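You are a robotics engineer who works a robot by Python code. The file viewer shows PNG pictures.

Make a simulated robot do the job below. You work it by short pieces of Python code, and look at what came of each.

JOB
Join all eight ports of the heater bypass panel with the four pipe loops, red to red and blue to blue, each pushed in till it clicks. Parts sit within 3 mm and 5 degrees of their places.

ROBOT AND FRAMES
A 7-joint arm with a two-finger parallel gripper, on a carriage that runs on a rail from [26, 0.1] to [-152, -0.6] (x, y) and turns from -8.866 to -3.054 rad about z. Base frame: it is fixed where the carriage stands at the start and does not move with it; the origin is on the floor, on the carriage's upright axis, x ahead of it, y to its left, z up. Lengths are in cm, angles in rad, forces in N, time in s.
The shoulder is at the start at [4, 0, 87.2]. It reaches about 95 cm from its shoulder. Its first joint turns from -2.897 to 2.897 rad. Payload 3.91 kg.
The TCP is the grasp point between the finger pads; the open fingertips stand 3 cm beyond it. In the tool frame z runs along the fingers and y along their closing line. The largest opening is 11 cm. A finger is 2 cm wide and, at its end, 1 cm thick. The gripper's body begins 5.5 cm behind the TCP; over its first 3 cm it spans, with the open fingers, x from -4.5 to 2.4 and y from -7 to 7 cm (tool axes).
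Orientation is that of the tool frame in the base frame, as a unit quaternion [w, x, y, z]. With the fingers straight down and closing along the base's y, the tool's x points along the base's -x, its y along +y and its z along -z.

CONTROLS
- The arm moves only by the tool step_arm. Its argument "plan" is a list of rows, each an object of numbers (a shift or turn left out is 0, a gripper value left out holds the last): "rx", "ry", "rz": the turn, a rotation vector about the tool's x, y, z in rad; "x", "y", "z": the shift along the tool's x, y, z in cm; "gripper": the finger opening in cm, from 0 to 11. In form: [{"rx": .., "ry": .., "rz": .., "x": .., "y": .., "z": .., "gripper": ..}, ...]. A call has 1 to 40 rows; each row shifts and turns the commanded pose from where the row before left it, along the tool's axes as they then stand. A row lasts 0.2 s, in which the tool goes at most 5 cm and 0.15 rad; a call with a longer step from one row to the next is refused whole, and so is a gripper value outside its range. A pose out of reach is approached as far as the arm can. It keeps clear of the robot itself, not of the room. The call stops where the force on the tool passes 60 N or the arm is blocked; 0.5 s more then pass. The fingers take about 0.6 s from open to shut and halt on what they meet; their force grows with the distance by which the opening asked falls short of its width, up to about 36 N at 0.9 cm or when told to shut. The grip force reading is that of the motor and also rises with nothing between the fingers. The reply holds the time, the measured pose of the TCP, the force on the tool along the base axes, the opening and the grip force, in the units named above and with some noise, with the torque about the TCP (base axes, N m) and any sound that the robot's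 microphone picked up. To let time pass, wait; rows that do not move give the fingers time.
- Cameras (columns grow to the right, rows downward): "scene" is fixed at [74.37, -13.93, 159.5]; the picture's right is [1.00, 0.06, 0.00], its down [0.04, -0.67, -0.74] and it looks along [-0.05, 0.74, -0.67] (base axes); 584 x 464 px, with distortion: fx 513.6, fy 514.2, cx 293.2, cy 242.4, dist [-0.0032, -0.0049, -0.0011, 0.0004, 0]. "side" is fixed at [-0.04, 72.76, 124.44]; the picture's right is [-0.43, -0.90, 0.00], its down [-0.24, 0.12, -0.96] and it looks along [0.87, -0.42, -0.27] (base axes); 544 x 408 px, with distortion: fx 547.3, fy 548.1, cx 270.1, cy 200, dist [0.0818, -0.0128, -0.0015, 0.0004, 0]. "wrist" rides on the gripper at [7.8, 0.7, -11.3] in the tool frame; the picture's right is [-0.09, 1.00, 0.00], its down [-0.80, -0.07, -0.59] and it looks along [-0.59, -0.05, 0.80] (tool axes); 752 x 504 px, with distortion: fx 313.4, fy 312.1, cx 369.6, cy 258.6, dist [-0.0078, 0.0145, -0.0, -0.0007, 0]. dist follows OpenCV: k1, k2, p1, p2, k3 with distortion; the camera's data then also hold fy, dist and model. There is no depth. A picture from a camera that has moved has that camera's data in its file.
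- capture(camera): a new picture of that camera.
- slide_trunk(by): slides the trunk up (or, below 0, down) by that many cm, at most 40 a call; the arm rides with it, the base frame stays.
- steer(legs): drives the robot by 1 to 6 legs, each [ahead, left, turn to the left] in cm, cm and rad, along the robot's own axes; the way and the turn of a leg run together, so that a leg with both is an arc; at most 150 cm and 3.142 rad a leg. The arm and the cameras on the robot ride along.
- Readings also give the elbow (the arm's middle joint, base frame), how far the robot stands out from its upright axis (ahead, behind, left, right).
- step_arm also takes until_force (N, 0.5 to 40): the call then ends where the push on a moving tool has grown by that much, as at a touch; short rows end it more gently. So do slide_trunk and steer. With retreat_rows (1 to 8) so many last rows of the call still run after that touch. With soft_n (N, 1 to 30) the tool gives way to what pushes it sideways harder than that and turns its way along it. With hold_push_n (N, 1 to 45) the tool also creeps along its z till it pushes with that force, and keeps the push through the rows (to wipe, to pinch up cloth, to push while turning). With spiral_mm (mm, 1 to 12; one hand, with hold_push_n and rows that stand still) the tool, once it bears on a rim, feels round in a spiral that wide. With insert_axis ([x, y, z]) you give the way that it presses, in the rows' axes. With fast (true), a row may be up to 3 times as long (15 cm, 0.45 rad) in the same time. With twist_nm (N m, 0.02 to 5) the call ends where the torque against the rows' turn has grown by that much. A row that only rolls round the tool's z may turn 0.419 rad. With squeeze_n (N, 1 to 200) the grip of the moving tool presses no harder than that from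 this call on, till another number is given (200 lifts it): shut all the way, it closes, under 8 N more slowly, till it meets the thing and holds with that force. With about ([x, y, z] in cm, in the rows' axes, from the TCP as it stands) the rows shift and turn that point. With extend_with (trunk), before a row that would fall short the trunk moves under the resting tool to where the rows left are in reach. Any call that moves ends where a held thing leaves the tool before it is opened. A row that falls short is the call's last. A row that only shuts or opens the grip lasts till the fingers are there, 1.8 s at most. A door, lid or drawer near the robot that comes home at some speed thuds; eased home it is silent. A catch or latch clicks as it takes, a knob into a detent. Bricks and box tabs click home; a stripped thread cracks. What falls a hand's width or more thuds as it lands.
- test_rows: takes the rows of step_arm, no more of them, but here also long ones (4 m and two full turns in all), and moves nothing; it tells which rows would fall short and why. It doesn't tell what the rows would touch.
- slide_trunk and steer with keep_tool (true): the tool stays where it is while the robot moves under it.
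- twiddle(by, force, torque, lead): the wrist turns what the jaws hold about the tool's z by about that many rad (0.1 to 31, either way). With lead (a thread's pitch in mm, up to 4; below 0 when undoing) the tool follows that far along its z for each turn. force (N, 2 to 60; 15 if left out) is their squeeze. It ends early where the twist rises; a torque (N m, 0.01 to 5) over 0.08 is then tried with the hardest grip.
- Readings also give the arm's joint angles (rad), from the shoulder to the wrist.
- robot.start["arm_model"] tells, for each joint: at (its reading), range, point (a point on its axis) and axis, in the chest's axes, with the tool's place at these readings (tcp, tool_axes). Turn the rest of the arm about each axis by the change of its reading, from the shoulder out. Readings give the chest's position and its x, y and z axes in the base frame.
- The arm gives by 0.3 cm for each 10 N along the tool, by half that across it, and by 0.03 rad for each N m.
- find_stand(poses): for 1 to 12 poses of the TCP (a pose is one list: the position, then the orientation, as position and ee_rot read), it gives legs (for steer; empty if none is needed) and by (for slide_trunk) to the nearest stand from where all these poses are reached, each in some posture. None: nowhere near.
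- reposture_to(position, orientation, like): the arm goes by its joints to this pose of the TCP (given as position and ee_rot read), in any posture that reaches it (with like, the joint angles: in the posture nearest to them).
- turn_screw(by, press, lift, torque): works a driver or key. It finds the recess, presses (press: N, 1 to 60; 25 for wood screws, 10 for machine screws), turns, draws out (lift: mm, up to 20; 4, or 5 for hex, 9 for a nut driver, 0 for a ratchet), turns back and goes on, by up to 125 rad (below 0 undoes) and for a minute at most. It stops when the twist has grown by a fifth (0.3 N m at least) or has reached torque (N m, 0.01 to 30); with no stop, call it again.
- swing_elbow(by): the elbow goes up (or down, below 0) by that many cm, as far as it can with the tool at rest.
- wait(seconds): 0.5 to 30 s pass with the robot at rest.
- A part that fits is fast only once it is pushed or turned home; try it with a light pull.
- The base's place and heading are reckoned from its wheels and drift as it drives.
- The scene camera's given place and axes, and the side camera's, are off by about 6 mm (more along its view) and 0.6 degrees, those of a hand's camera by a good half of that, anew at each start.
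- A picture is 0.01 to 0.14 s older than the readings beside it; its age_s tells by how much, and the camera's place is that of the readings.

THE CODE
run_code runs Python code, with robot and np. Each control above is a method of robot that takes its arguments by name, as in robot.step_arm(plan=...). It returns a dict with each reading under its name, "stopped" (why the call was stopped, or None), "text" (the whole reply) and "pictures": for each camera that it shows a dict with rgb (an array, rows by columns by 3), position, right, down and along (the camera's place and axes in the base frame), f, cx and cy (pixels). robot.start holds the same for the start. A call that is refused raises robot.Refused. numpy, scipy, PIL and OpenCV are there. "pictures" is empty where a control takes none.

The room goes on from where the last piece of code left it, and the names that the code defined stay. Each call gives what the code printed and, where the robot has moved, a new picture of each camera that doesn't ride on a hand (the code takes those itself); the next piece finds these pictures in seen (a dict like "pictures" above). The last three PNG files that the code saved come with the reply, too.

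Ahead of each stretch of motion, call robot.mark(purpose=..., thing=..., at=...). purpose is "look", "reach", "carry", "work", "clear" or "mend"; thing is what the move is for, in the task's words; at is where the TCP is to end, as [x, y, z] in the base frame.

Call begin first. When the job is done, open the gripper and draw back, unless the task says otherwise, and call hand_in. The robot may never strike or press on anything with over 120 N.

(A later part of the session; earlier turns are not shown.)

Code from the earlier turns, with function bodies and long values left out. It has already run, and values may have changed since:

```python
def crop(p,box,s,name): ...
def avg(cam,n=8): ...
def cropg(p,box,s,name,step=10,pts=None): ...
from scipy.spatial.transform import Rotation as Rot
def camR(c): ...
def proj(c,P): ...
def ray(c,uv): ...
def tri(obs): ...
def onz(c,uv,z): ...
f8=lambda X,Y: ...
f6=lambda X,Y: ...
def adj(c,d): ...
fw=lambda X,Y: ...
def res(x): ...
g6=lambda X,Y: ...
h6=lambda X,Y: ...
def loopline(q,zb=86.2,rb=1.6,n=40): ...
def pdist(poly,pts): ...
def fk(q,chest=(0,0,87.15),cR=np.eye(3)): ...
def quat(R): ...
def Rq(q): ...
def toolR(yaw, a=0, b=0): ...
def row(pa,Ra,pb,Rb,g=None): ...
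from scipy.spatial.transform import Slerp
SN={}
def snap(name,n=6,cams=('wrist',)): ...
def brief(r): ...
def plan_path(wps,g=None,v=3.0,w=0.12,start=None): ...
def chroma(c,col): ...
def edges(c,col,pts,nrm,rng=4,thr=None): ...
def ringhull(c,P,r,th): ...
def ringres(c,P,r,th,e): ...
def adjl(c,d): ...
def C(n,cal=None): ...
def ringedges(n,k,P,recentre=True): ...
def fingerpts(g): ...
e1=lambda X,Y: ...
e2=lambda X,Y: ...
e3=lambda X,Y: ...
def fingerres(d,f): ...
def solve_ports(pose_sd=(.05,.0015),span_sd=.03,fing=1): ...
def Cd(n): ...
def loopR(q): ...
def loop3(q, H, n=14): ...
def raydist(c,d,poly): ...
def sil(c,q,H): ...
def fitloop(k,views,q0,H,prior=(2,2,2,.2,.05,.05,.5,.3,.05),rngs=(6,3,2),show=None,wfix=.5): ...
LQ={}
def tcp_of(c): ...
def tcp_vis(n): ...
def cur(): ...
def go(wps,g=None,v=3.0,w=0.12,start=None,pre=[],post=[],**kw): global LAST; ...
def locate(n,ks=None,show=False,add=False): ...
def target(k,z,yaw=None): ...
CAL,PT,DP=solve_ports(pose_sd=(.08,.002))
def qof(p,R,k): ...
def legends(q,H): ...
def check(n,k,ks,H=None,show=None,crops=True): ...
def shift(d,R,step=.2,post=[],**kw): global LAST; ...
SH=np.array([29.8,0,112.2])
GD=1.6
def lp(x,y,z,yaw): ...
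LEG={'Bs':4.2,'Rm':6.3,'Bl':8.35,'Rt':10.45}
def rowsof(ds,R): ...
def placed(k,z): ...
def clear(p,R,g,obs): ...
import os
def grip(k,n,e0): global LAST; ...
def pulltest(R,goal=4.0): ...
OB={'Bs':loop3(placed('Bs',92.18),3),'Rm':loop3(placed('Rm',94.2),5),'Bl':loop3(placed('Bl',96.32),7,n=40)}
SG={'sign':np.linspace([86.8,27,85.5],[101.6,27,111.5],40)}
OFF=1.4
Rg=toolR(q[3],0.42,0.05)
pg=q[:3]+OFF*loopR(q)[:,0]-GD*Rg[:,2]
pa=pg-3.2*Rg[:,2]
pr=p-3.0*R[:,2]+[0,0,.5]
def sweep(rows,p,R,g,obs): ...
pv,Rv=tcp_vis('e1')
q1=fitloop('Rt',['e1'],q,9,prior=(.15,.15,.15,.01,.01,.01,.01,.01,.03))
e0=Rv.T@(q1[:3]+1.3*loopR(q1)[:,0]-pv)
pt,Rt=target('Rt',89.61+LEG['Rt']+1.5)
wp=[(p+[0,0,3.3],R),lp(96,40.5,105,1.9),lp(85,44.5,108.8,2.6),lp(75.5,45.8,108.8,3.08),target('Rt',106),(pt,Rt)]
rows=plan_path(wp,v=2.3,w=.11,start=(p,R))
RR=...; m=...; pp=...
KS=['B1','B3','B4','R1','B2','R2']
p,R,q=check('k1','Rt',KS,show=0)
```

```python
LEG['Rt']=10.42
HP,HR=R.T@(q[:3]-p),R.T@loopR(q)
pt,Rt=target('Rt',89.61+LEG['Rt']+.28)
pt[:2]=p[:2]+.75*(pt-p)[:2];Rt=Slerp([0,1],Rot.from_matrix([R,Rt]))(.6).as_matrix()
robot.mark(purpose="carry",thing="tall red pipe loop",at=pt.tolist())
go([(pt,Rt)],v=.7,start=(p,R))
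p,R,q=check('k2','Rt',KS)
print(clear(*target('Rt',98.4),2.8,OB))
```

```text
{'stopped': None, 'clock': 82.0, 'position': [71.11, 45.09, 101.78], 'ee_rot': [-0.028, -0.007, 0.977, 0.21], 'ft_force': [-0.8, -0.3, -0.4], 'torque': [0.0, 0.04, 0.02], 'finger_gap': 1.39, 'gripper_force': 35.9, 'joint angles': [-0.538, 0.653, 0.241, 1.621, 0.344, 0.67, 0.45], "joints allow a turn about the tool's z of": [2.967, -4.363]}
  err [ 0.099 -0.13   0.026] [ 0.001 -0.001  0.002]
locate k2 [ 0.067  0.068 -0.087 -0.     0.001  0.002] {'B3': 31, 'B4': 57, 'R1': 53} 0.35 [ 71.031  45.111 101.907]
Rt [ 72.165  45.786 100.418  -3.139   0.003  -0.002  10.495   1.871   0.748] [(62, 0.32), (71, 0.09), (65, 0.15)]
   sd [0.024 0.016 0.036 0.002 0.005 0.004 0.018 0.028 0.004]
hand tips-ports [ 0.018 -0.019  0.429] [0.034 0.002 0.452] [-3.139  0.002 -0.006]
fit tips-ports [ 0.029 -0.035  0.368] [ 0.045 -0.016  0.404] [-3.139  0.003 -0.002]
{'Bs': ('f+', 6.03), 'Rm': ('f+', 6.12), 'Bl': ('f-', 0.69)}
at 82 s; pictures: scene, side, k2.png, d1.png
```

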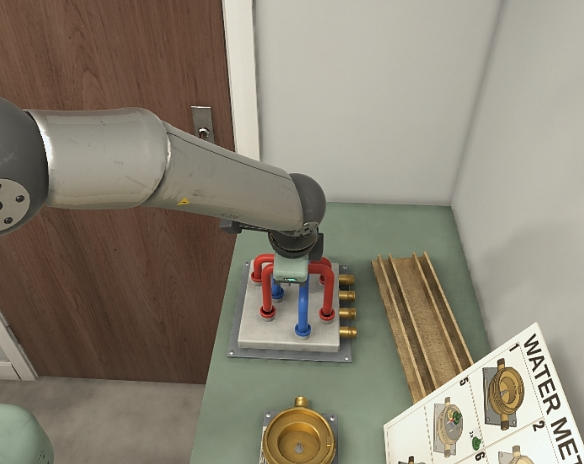

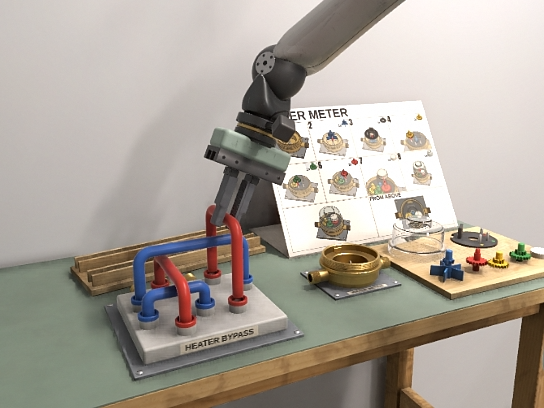

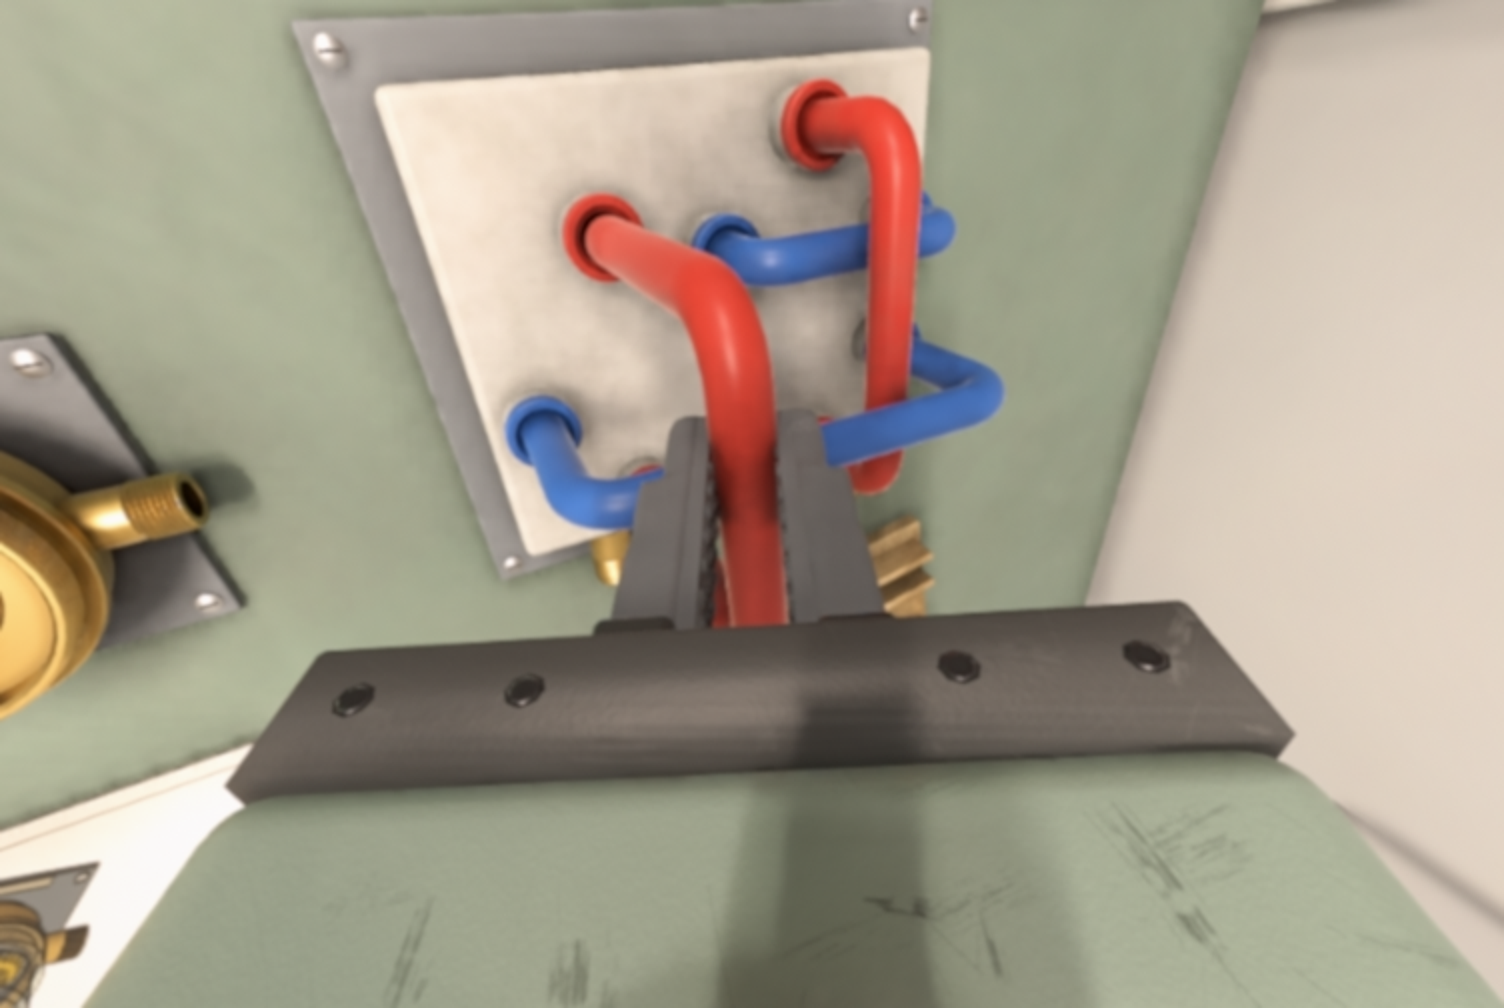

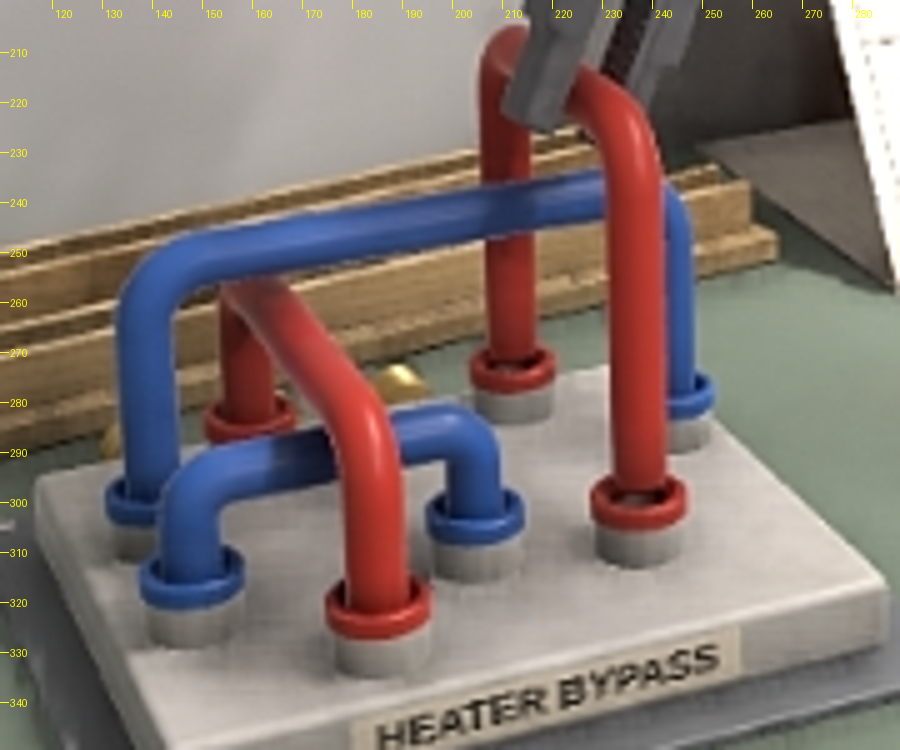

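```python
robot.mark(purpose="work",thing="tall red pipe loop",at=(p+[0,0,-2.02]).tolist())
r=shift([-.04,.02,-3.15],R,step=.25,until_force=27)
p,R,q=check('k3','Rt',KS)
if r.get('heard')=='snap':
    r=pulltest(R)
    p,R,q=check('k4','Rt',KS);os.remove('k3.png')
```

```text
{'stopped': None, 'clock': 84.9, 'position': [71.03, 45.22, 99.71], 'ee_rot': [-0.025, -0.009, 0.977, 0.213], 'ft_force': [-3.2, -1.7, 26.3], 'torque': [0.11, 0.09, 0.0], 'finger_gap': 1.39, 'gripper_force': 36.9, 'joint angles': [-0.534, 0.686, 0.248, 1.632, 0.351, 0.623, 0.429], "joints allow a turn about the tool's z of": [2.967, -4.363], 'heard': 'snap'}
locate k3 [ 0.053  0.044 -0.118  0.     0.001 -0.   ] {'B3': 31, 'B4': 56, 'R1': 54, 'R2': 17} 0.4 [70.962 45.147 99.858]
Rt [72.138 45.822 98.405 -3.14   0.006 -0.004 10.499  1.866  0.751] [(55, 0.35), (71, 0.09), (85, 0.19)]
   sd [0.024 0.018 0.037 0.003 0.006 0.005 0.018 0.028 0.005]
hand tips-ports [ 0.018  0.072 -1.64 ] [ 0.034  0.103 -1.555] [-3.138  0.008 -0.011]
fit tips-ports [ 0.03   0.024 -1.659] [ 0.045  0.034 -1.595] [-3.14   0.006 -0.004]
{'stopped': None, 'clock': 86.2, 'position': [71.04, 45.24, 99.72], 'ee_rot': [-0.026, -0.009, 0.977, 0.212], 'ft_force': [-0.6, 0.2, 2.2], 'mean force': [-0.86, -0.52, 2.19], 'torque': [0.2, 0.02, 0.04], 'finger_gap': 1.39, 'gripper_force': 36.0, 'joint angles': [-0.538, 0.682, 0.246, 1.634, 0.347, 0.627, 0.435], "joints allow a turn about the tool's z of": [2.967, -4.363]}
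{'stopped': None, 'clock': 86.9, 'position': [71.04, 45.23, 99.72], 'ee_rot': [-0.026, -0.008, 0.977, 0.211], 'ft_force': [-0.3, 2.2, -3.5], 'mean force': [0.4, 2.04, -2.61], 'torque': [0.17, -0.08, 0.02], 'finger_gap': 1.39, 'gripper_force': 36.3, 'joint angles': [-0.536, 0.681, 0.246, 1.634, 0.347, 0.628, 0.435], "joints allow a turn about the tool's z of": [2.967, -4.363]}
{'stopped': None, 'clock': 87.6, 'position': [71.04, 45.24, 99.72], 'ee_rot': [-0.026, -0.008, 0.977, 0.21], 'ft_force': [-0.8, -1.5, -3.7], 'mean force': [-0.66, -0.12, -3.38], 'torque': [0.13, -0.09, 0.01], 'finger_gap': 1.39, 'gripper_force': 35.8, 'joint angles': [-0.539, 0.682, 0.244, 1.632, 0.346, 0.63, 0.436], "joints allow a turn about the tool's z of": [2.967, -4.363]}
{'stopped': None, 'clock': 88.3, 'position': [71.04, 45.24, 99.72], 'ee_rot': [-0.026, -0.009, 0.977, 0.21], 'ft_force': [-0.2, -2.3, -5.6], 'mean force': [-0.96, -1.66, -6.6], 'torque': [0.14, -0.04, 0.02], 'finger_gap': 1.39, 'gripper_force': 36.0, 'joint angles': [-0.539, 0.682, 0.243, 1.632, 0.344, 0.632, 0.438], "joints allow a turn about the tool's z of": [2.967, -4.363]}
locate k4 [ 0.101  0.072 -0.021 -0.     0.001  0.001] {'B3': 32, 'B4': 57, 'R1': 53, 'R2': 18} 0.37 [70.953 45.171 99.867]
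Rt [72.125 45.827 98.419 -3.139  0.008 -0.004 10.499  1.868  0.75 ] [(54, 0.33), (72, 0.1), (85, 0.18)]
   sd [0.025 0.018 0.037 0.003 0.006 0.005 0.018 0.028 0.005]
hand tips-ports [-0.002  0.008 -1.634] [ 0.014  0.039 -1.558] [-3.138  0.007 -0.003]
fit tips-ports [ 0.032  0.031 -1.653] [ 0.048  0.045 -1.573] [-3.139  0.008 -0.004]
at 88 s; pictures: scene, side, k4.png, d1.png
```

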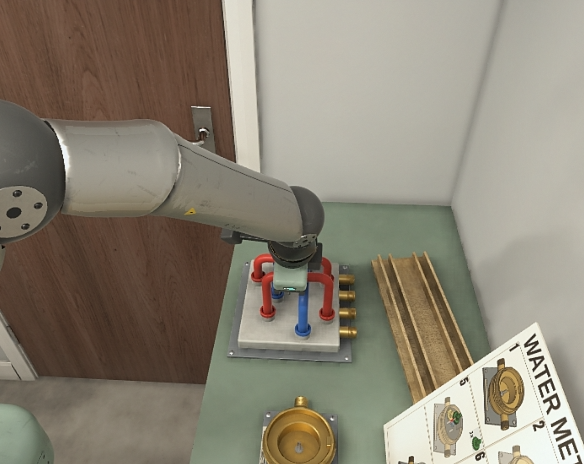

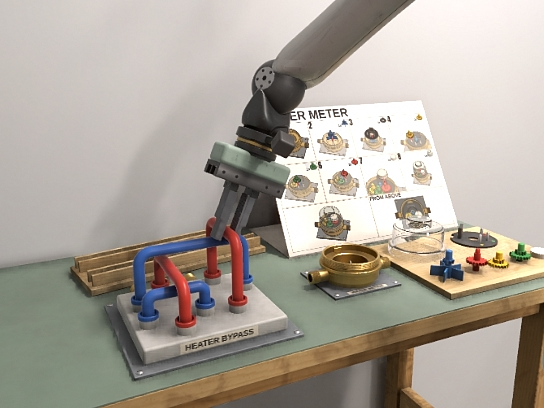

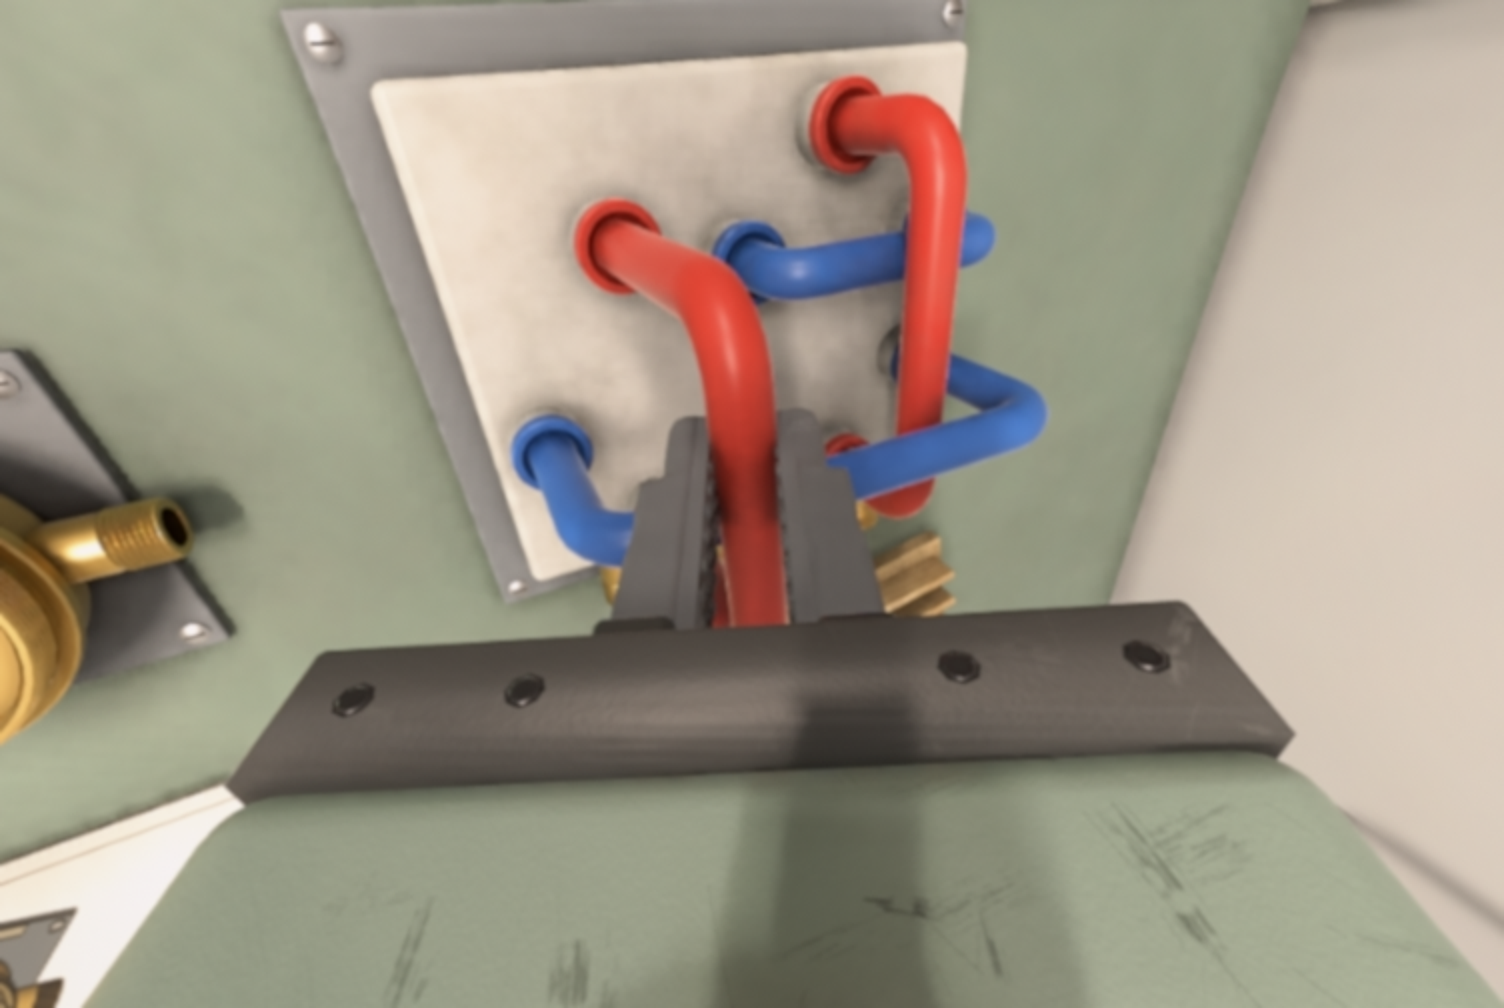

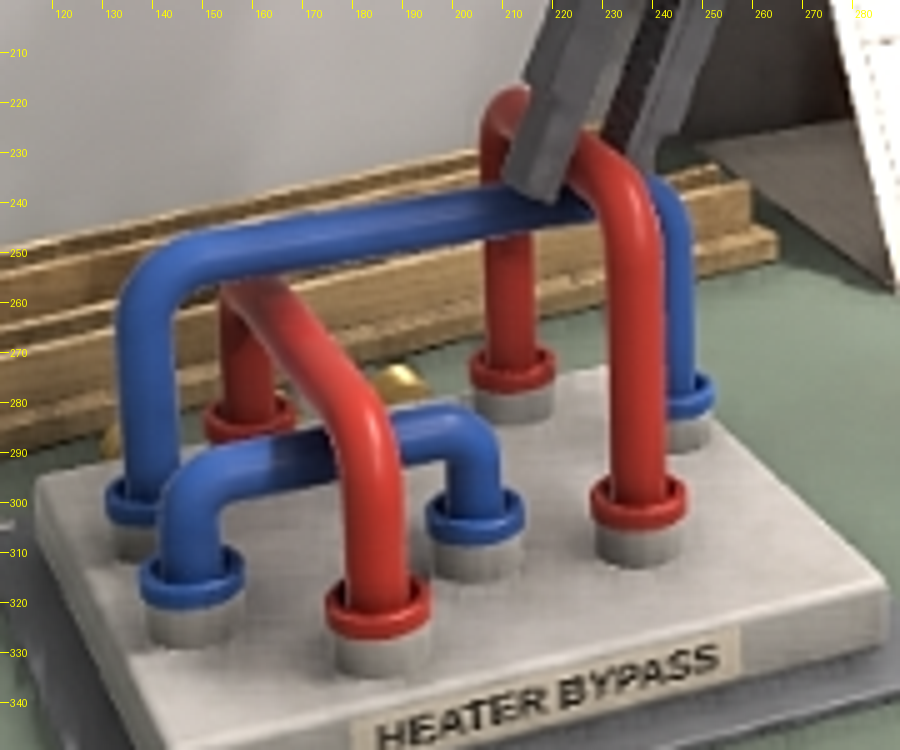

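```python
pe=np.array([66,39.5,113.])
robot.mark(purpose="clear",thing="tall red pipe loop",at=pe.tolist())
rows=plan_path([(p-4*R[:,2]+[-.2,0,0],R),(pe,R)],v=2.2,start=(p,R));rows[4]['gripper']=9.0
rows=rowsof([[0,0,-.25]],R)+[{'gripper':3.0}]+rows
print(robot.test_rows(plan=rows)['text'])
LAST=robot.step_arm(plan=rows);brief(LAST)
snap('z',cams=('wrist','side','scene'));locate('z')
for k,z in {'Bs':92.18,'Rm':94.2,'Bl':96.32,'Rt':98.41}.items():
    q0=placed(k,z);q=fitloop(k,['z','z_side','z_scene'],q0,z-90.2,prior=(.3,.3,.3,.03,.03,.04,.02,.03,.01),rngs=(3,2,2));print('   off',q[:6]-q0[:6])
cropg(SN['z_side'],(100,195,310,385),5,'d1.png');cropg(SN['z_scene'],(220,225,370,370),6,'d2.png')
```

```text
every row is in reach
{'stopped': None, 'clock': 91.2, 'position': [66.27, 39.41, 112.76], 'ee_rot': [-0.029, -0.006, 0.977, 0.211], 'ft_force': [-0.9, 0.1, 0.8], 'torque': [-0.02, 0.0, 0.01], 'finger_gap': 8.99, 'gripper_force': 0.2, 'joint angles': [-0.473, 0.34, 0.264, 1.787, 0.374, 0.822, 0.473], "joints allow a turn about the tool's z of": [2.793, -4.538]}
locate z [-0.002  0.089 -0.174 -0.    -0.     0.   ] {'B3': 39, 'B4': 62, 'R1': 53, 'R3': 60} 0.22 [ 66.112  39.571 112.771]
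Bs [68.064 54.359 92.168  1.577  0.004  0.024  8.008  1.225  0.727] [(58, 0.33), (104, 0.1), (45, 0.13)]
   sd [0.019 0.031 0.034 0.005 0.011 0.021 0.018 0.029 0.007]
   off [-0.038  0.031 -0.012  0.003  0.004  0.024]
Rm [70.792 54.326 94.188 -3.141  0.    -0.009 12.965  1.861  0.725] [(94, 0.29), (77, 0.06), (105, 0.16)]
   sd [0.028 0.019 0.027 0.003 0.007 0.01  0.018 0.028 0.006]
   off [ 0.005  0.002 -0.012 -0.001  0.    -0.009]
Bl [73.275 50.147 96.307  1.569  0.002 -0.004 16.041  1.884  0.707] [(106, 0.32), (107, 0.15), (100, 0.1)]
   sd [0.017 0.023 0.028 0.002 0.005 0.007 0.017 0.028 0.006]
   off [-0.021  0.006 -0.013 -0.004  0.002 -0.004]
Rt [72.115 45.832 98.38  -3.142  0.008 -0.001 10.5    1.875  0.729] [(113, 0.3), (101, 0.09), (128, 0.12)]
   sd [0.03  0.012 0.023 0.002 0.006 0.004 0.017 0.028 0.005]
   off [-0.049 -0.004 -0.03  -0.002  0.008 -0.001]
at 91 s; pictures: scene, side, z.png, d1.png, d2.png
```

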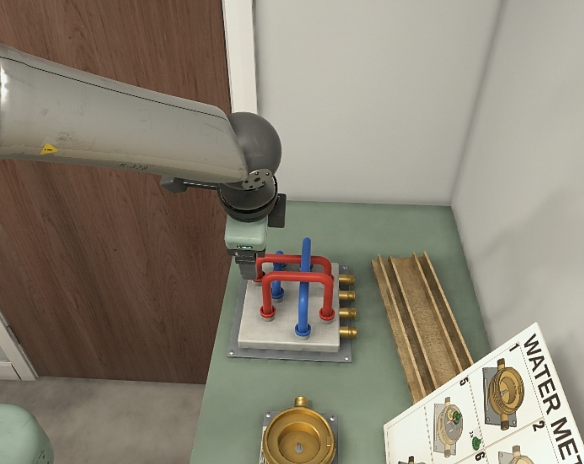

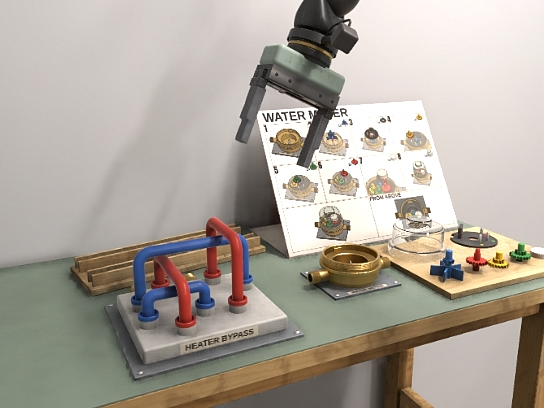

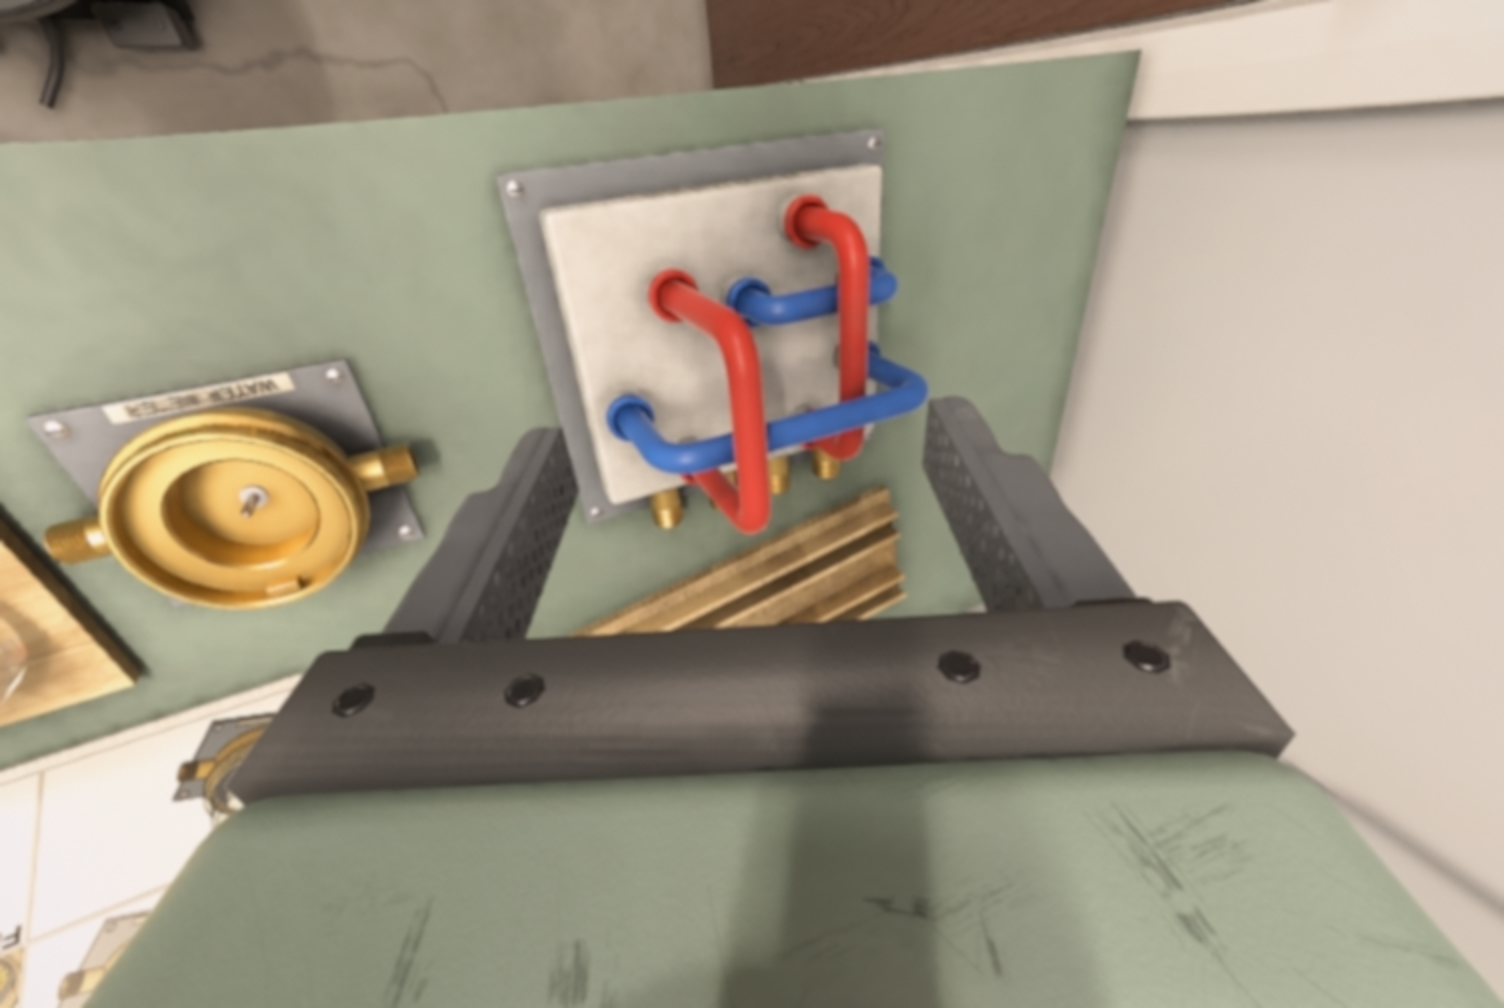

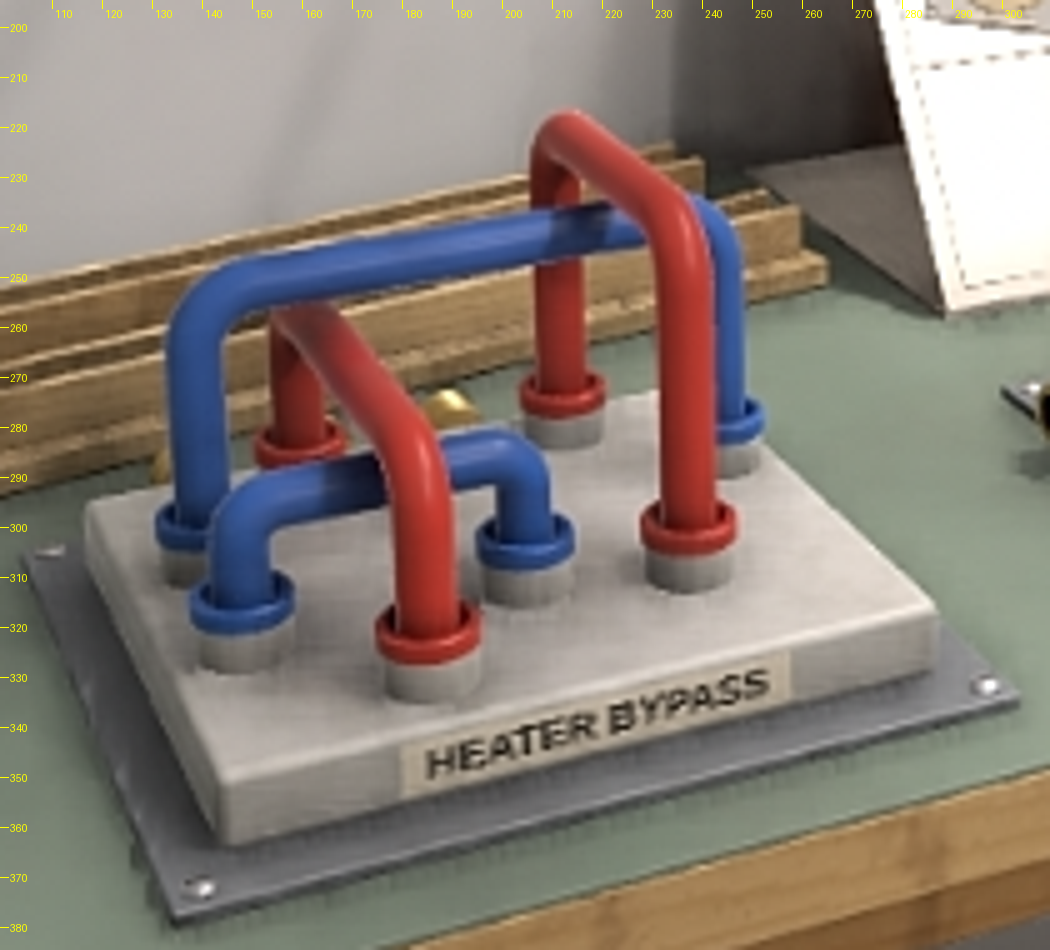

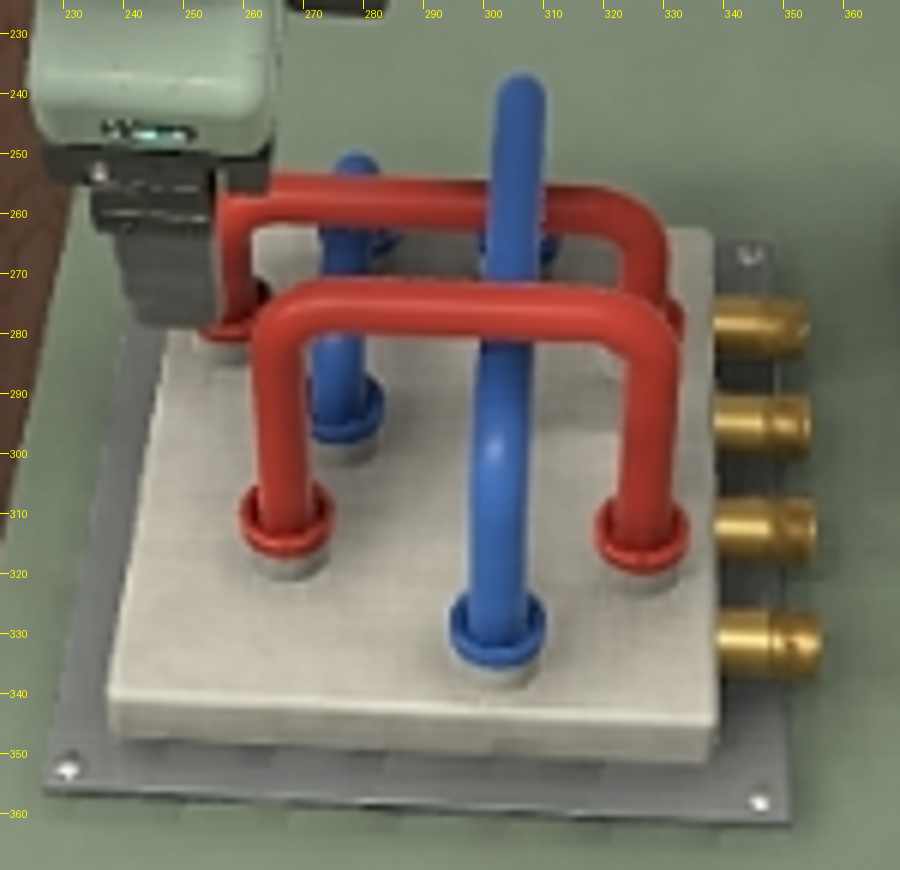

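Request:
hand_in()

```text
Handed in.
```

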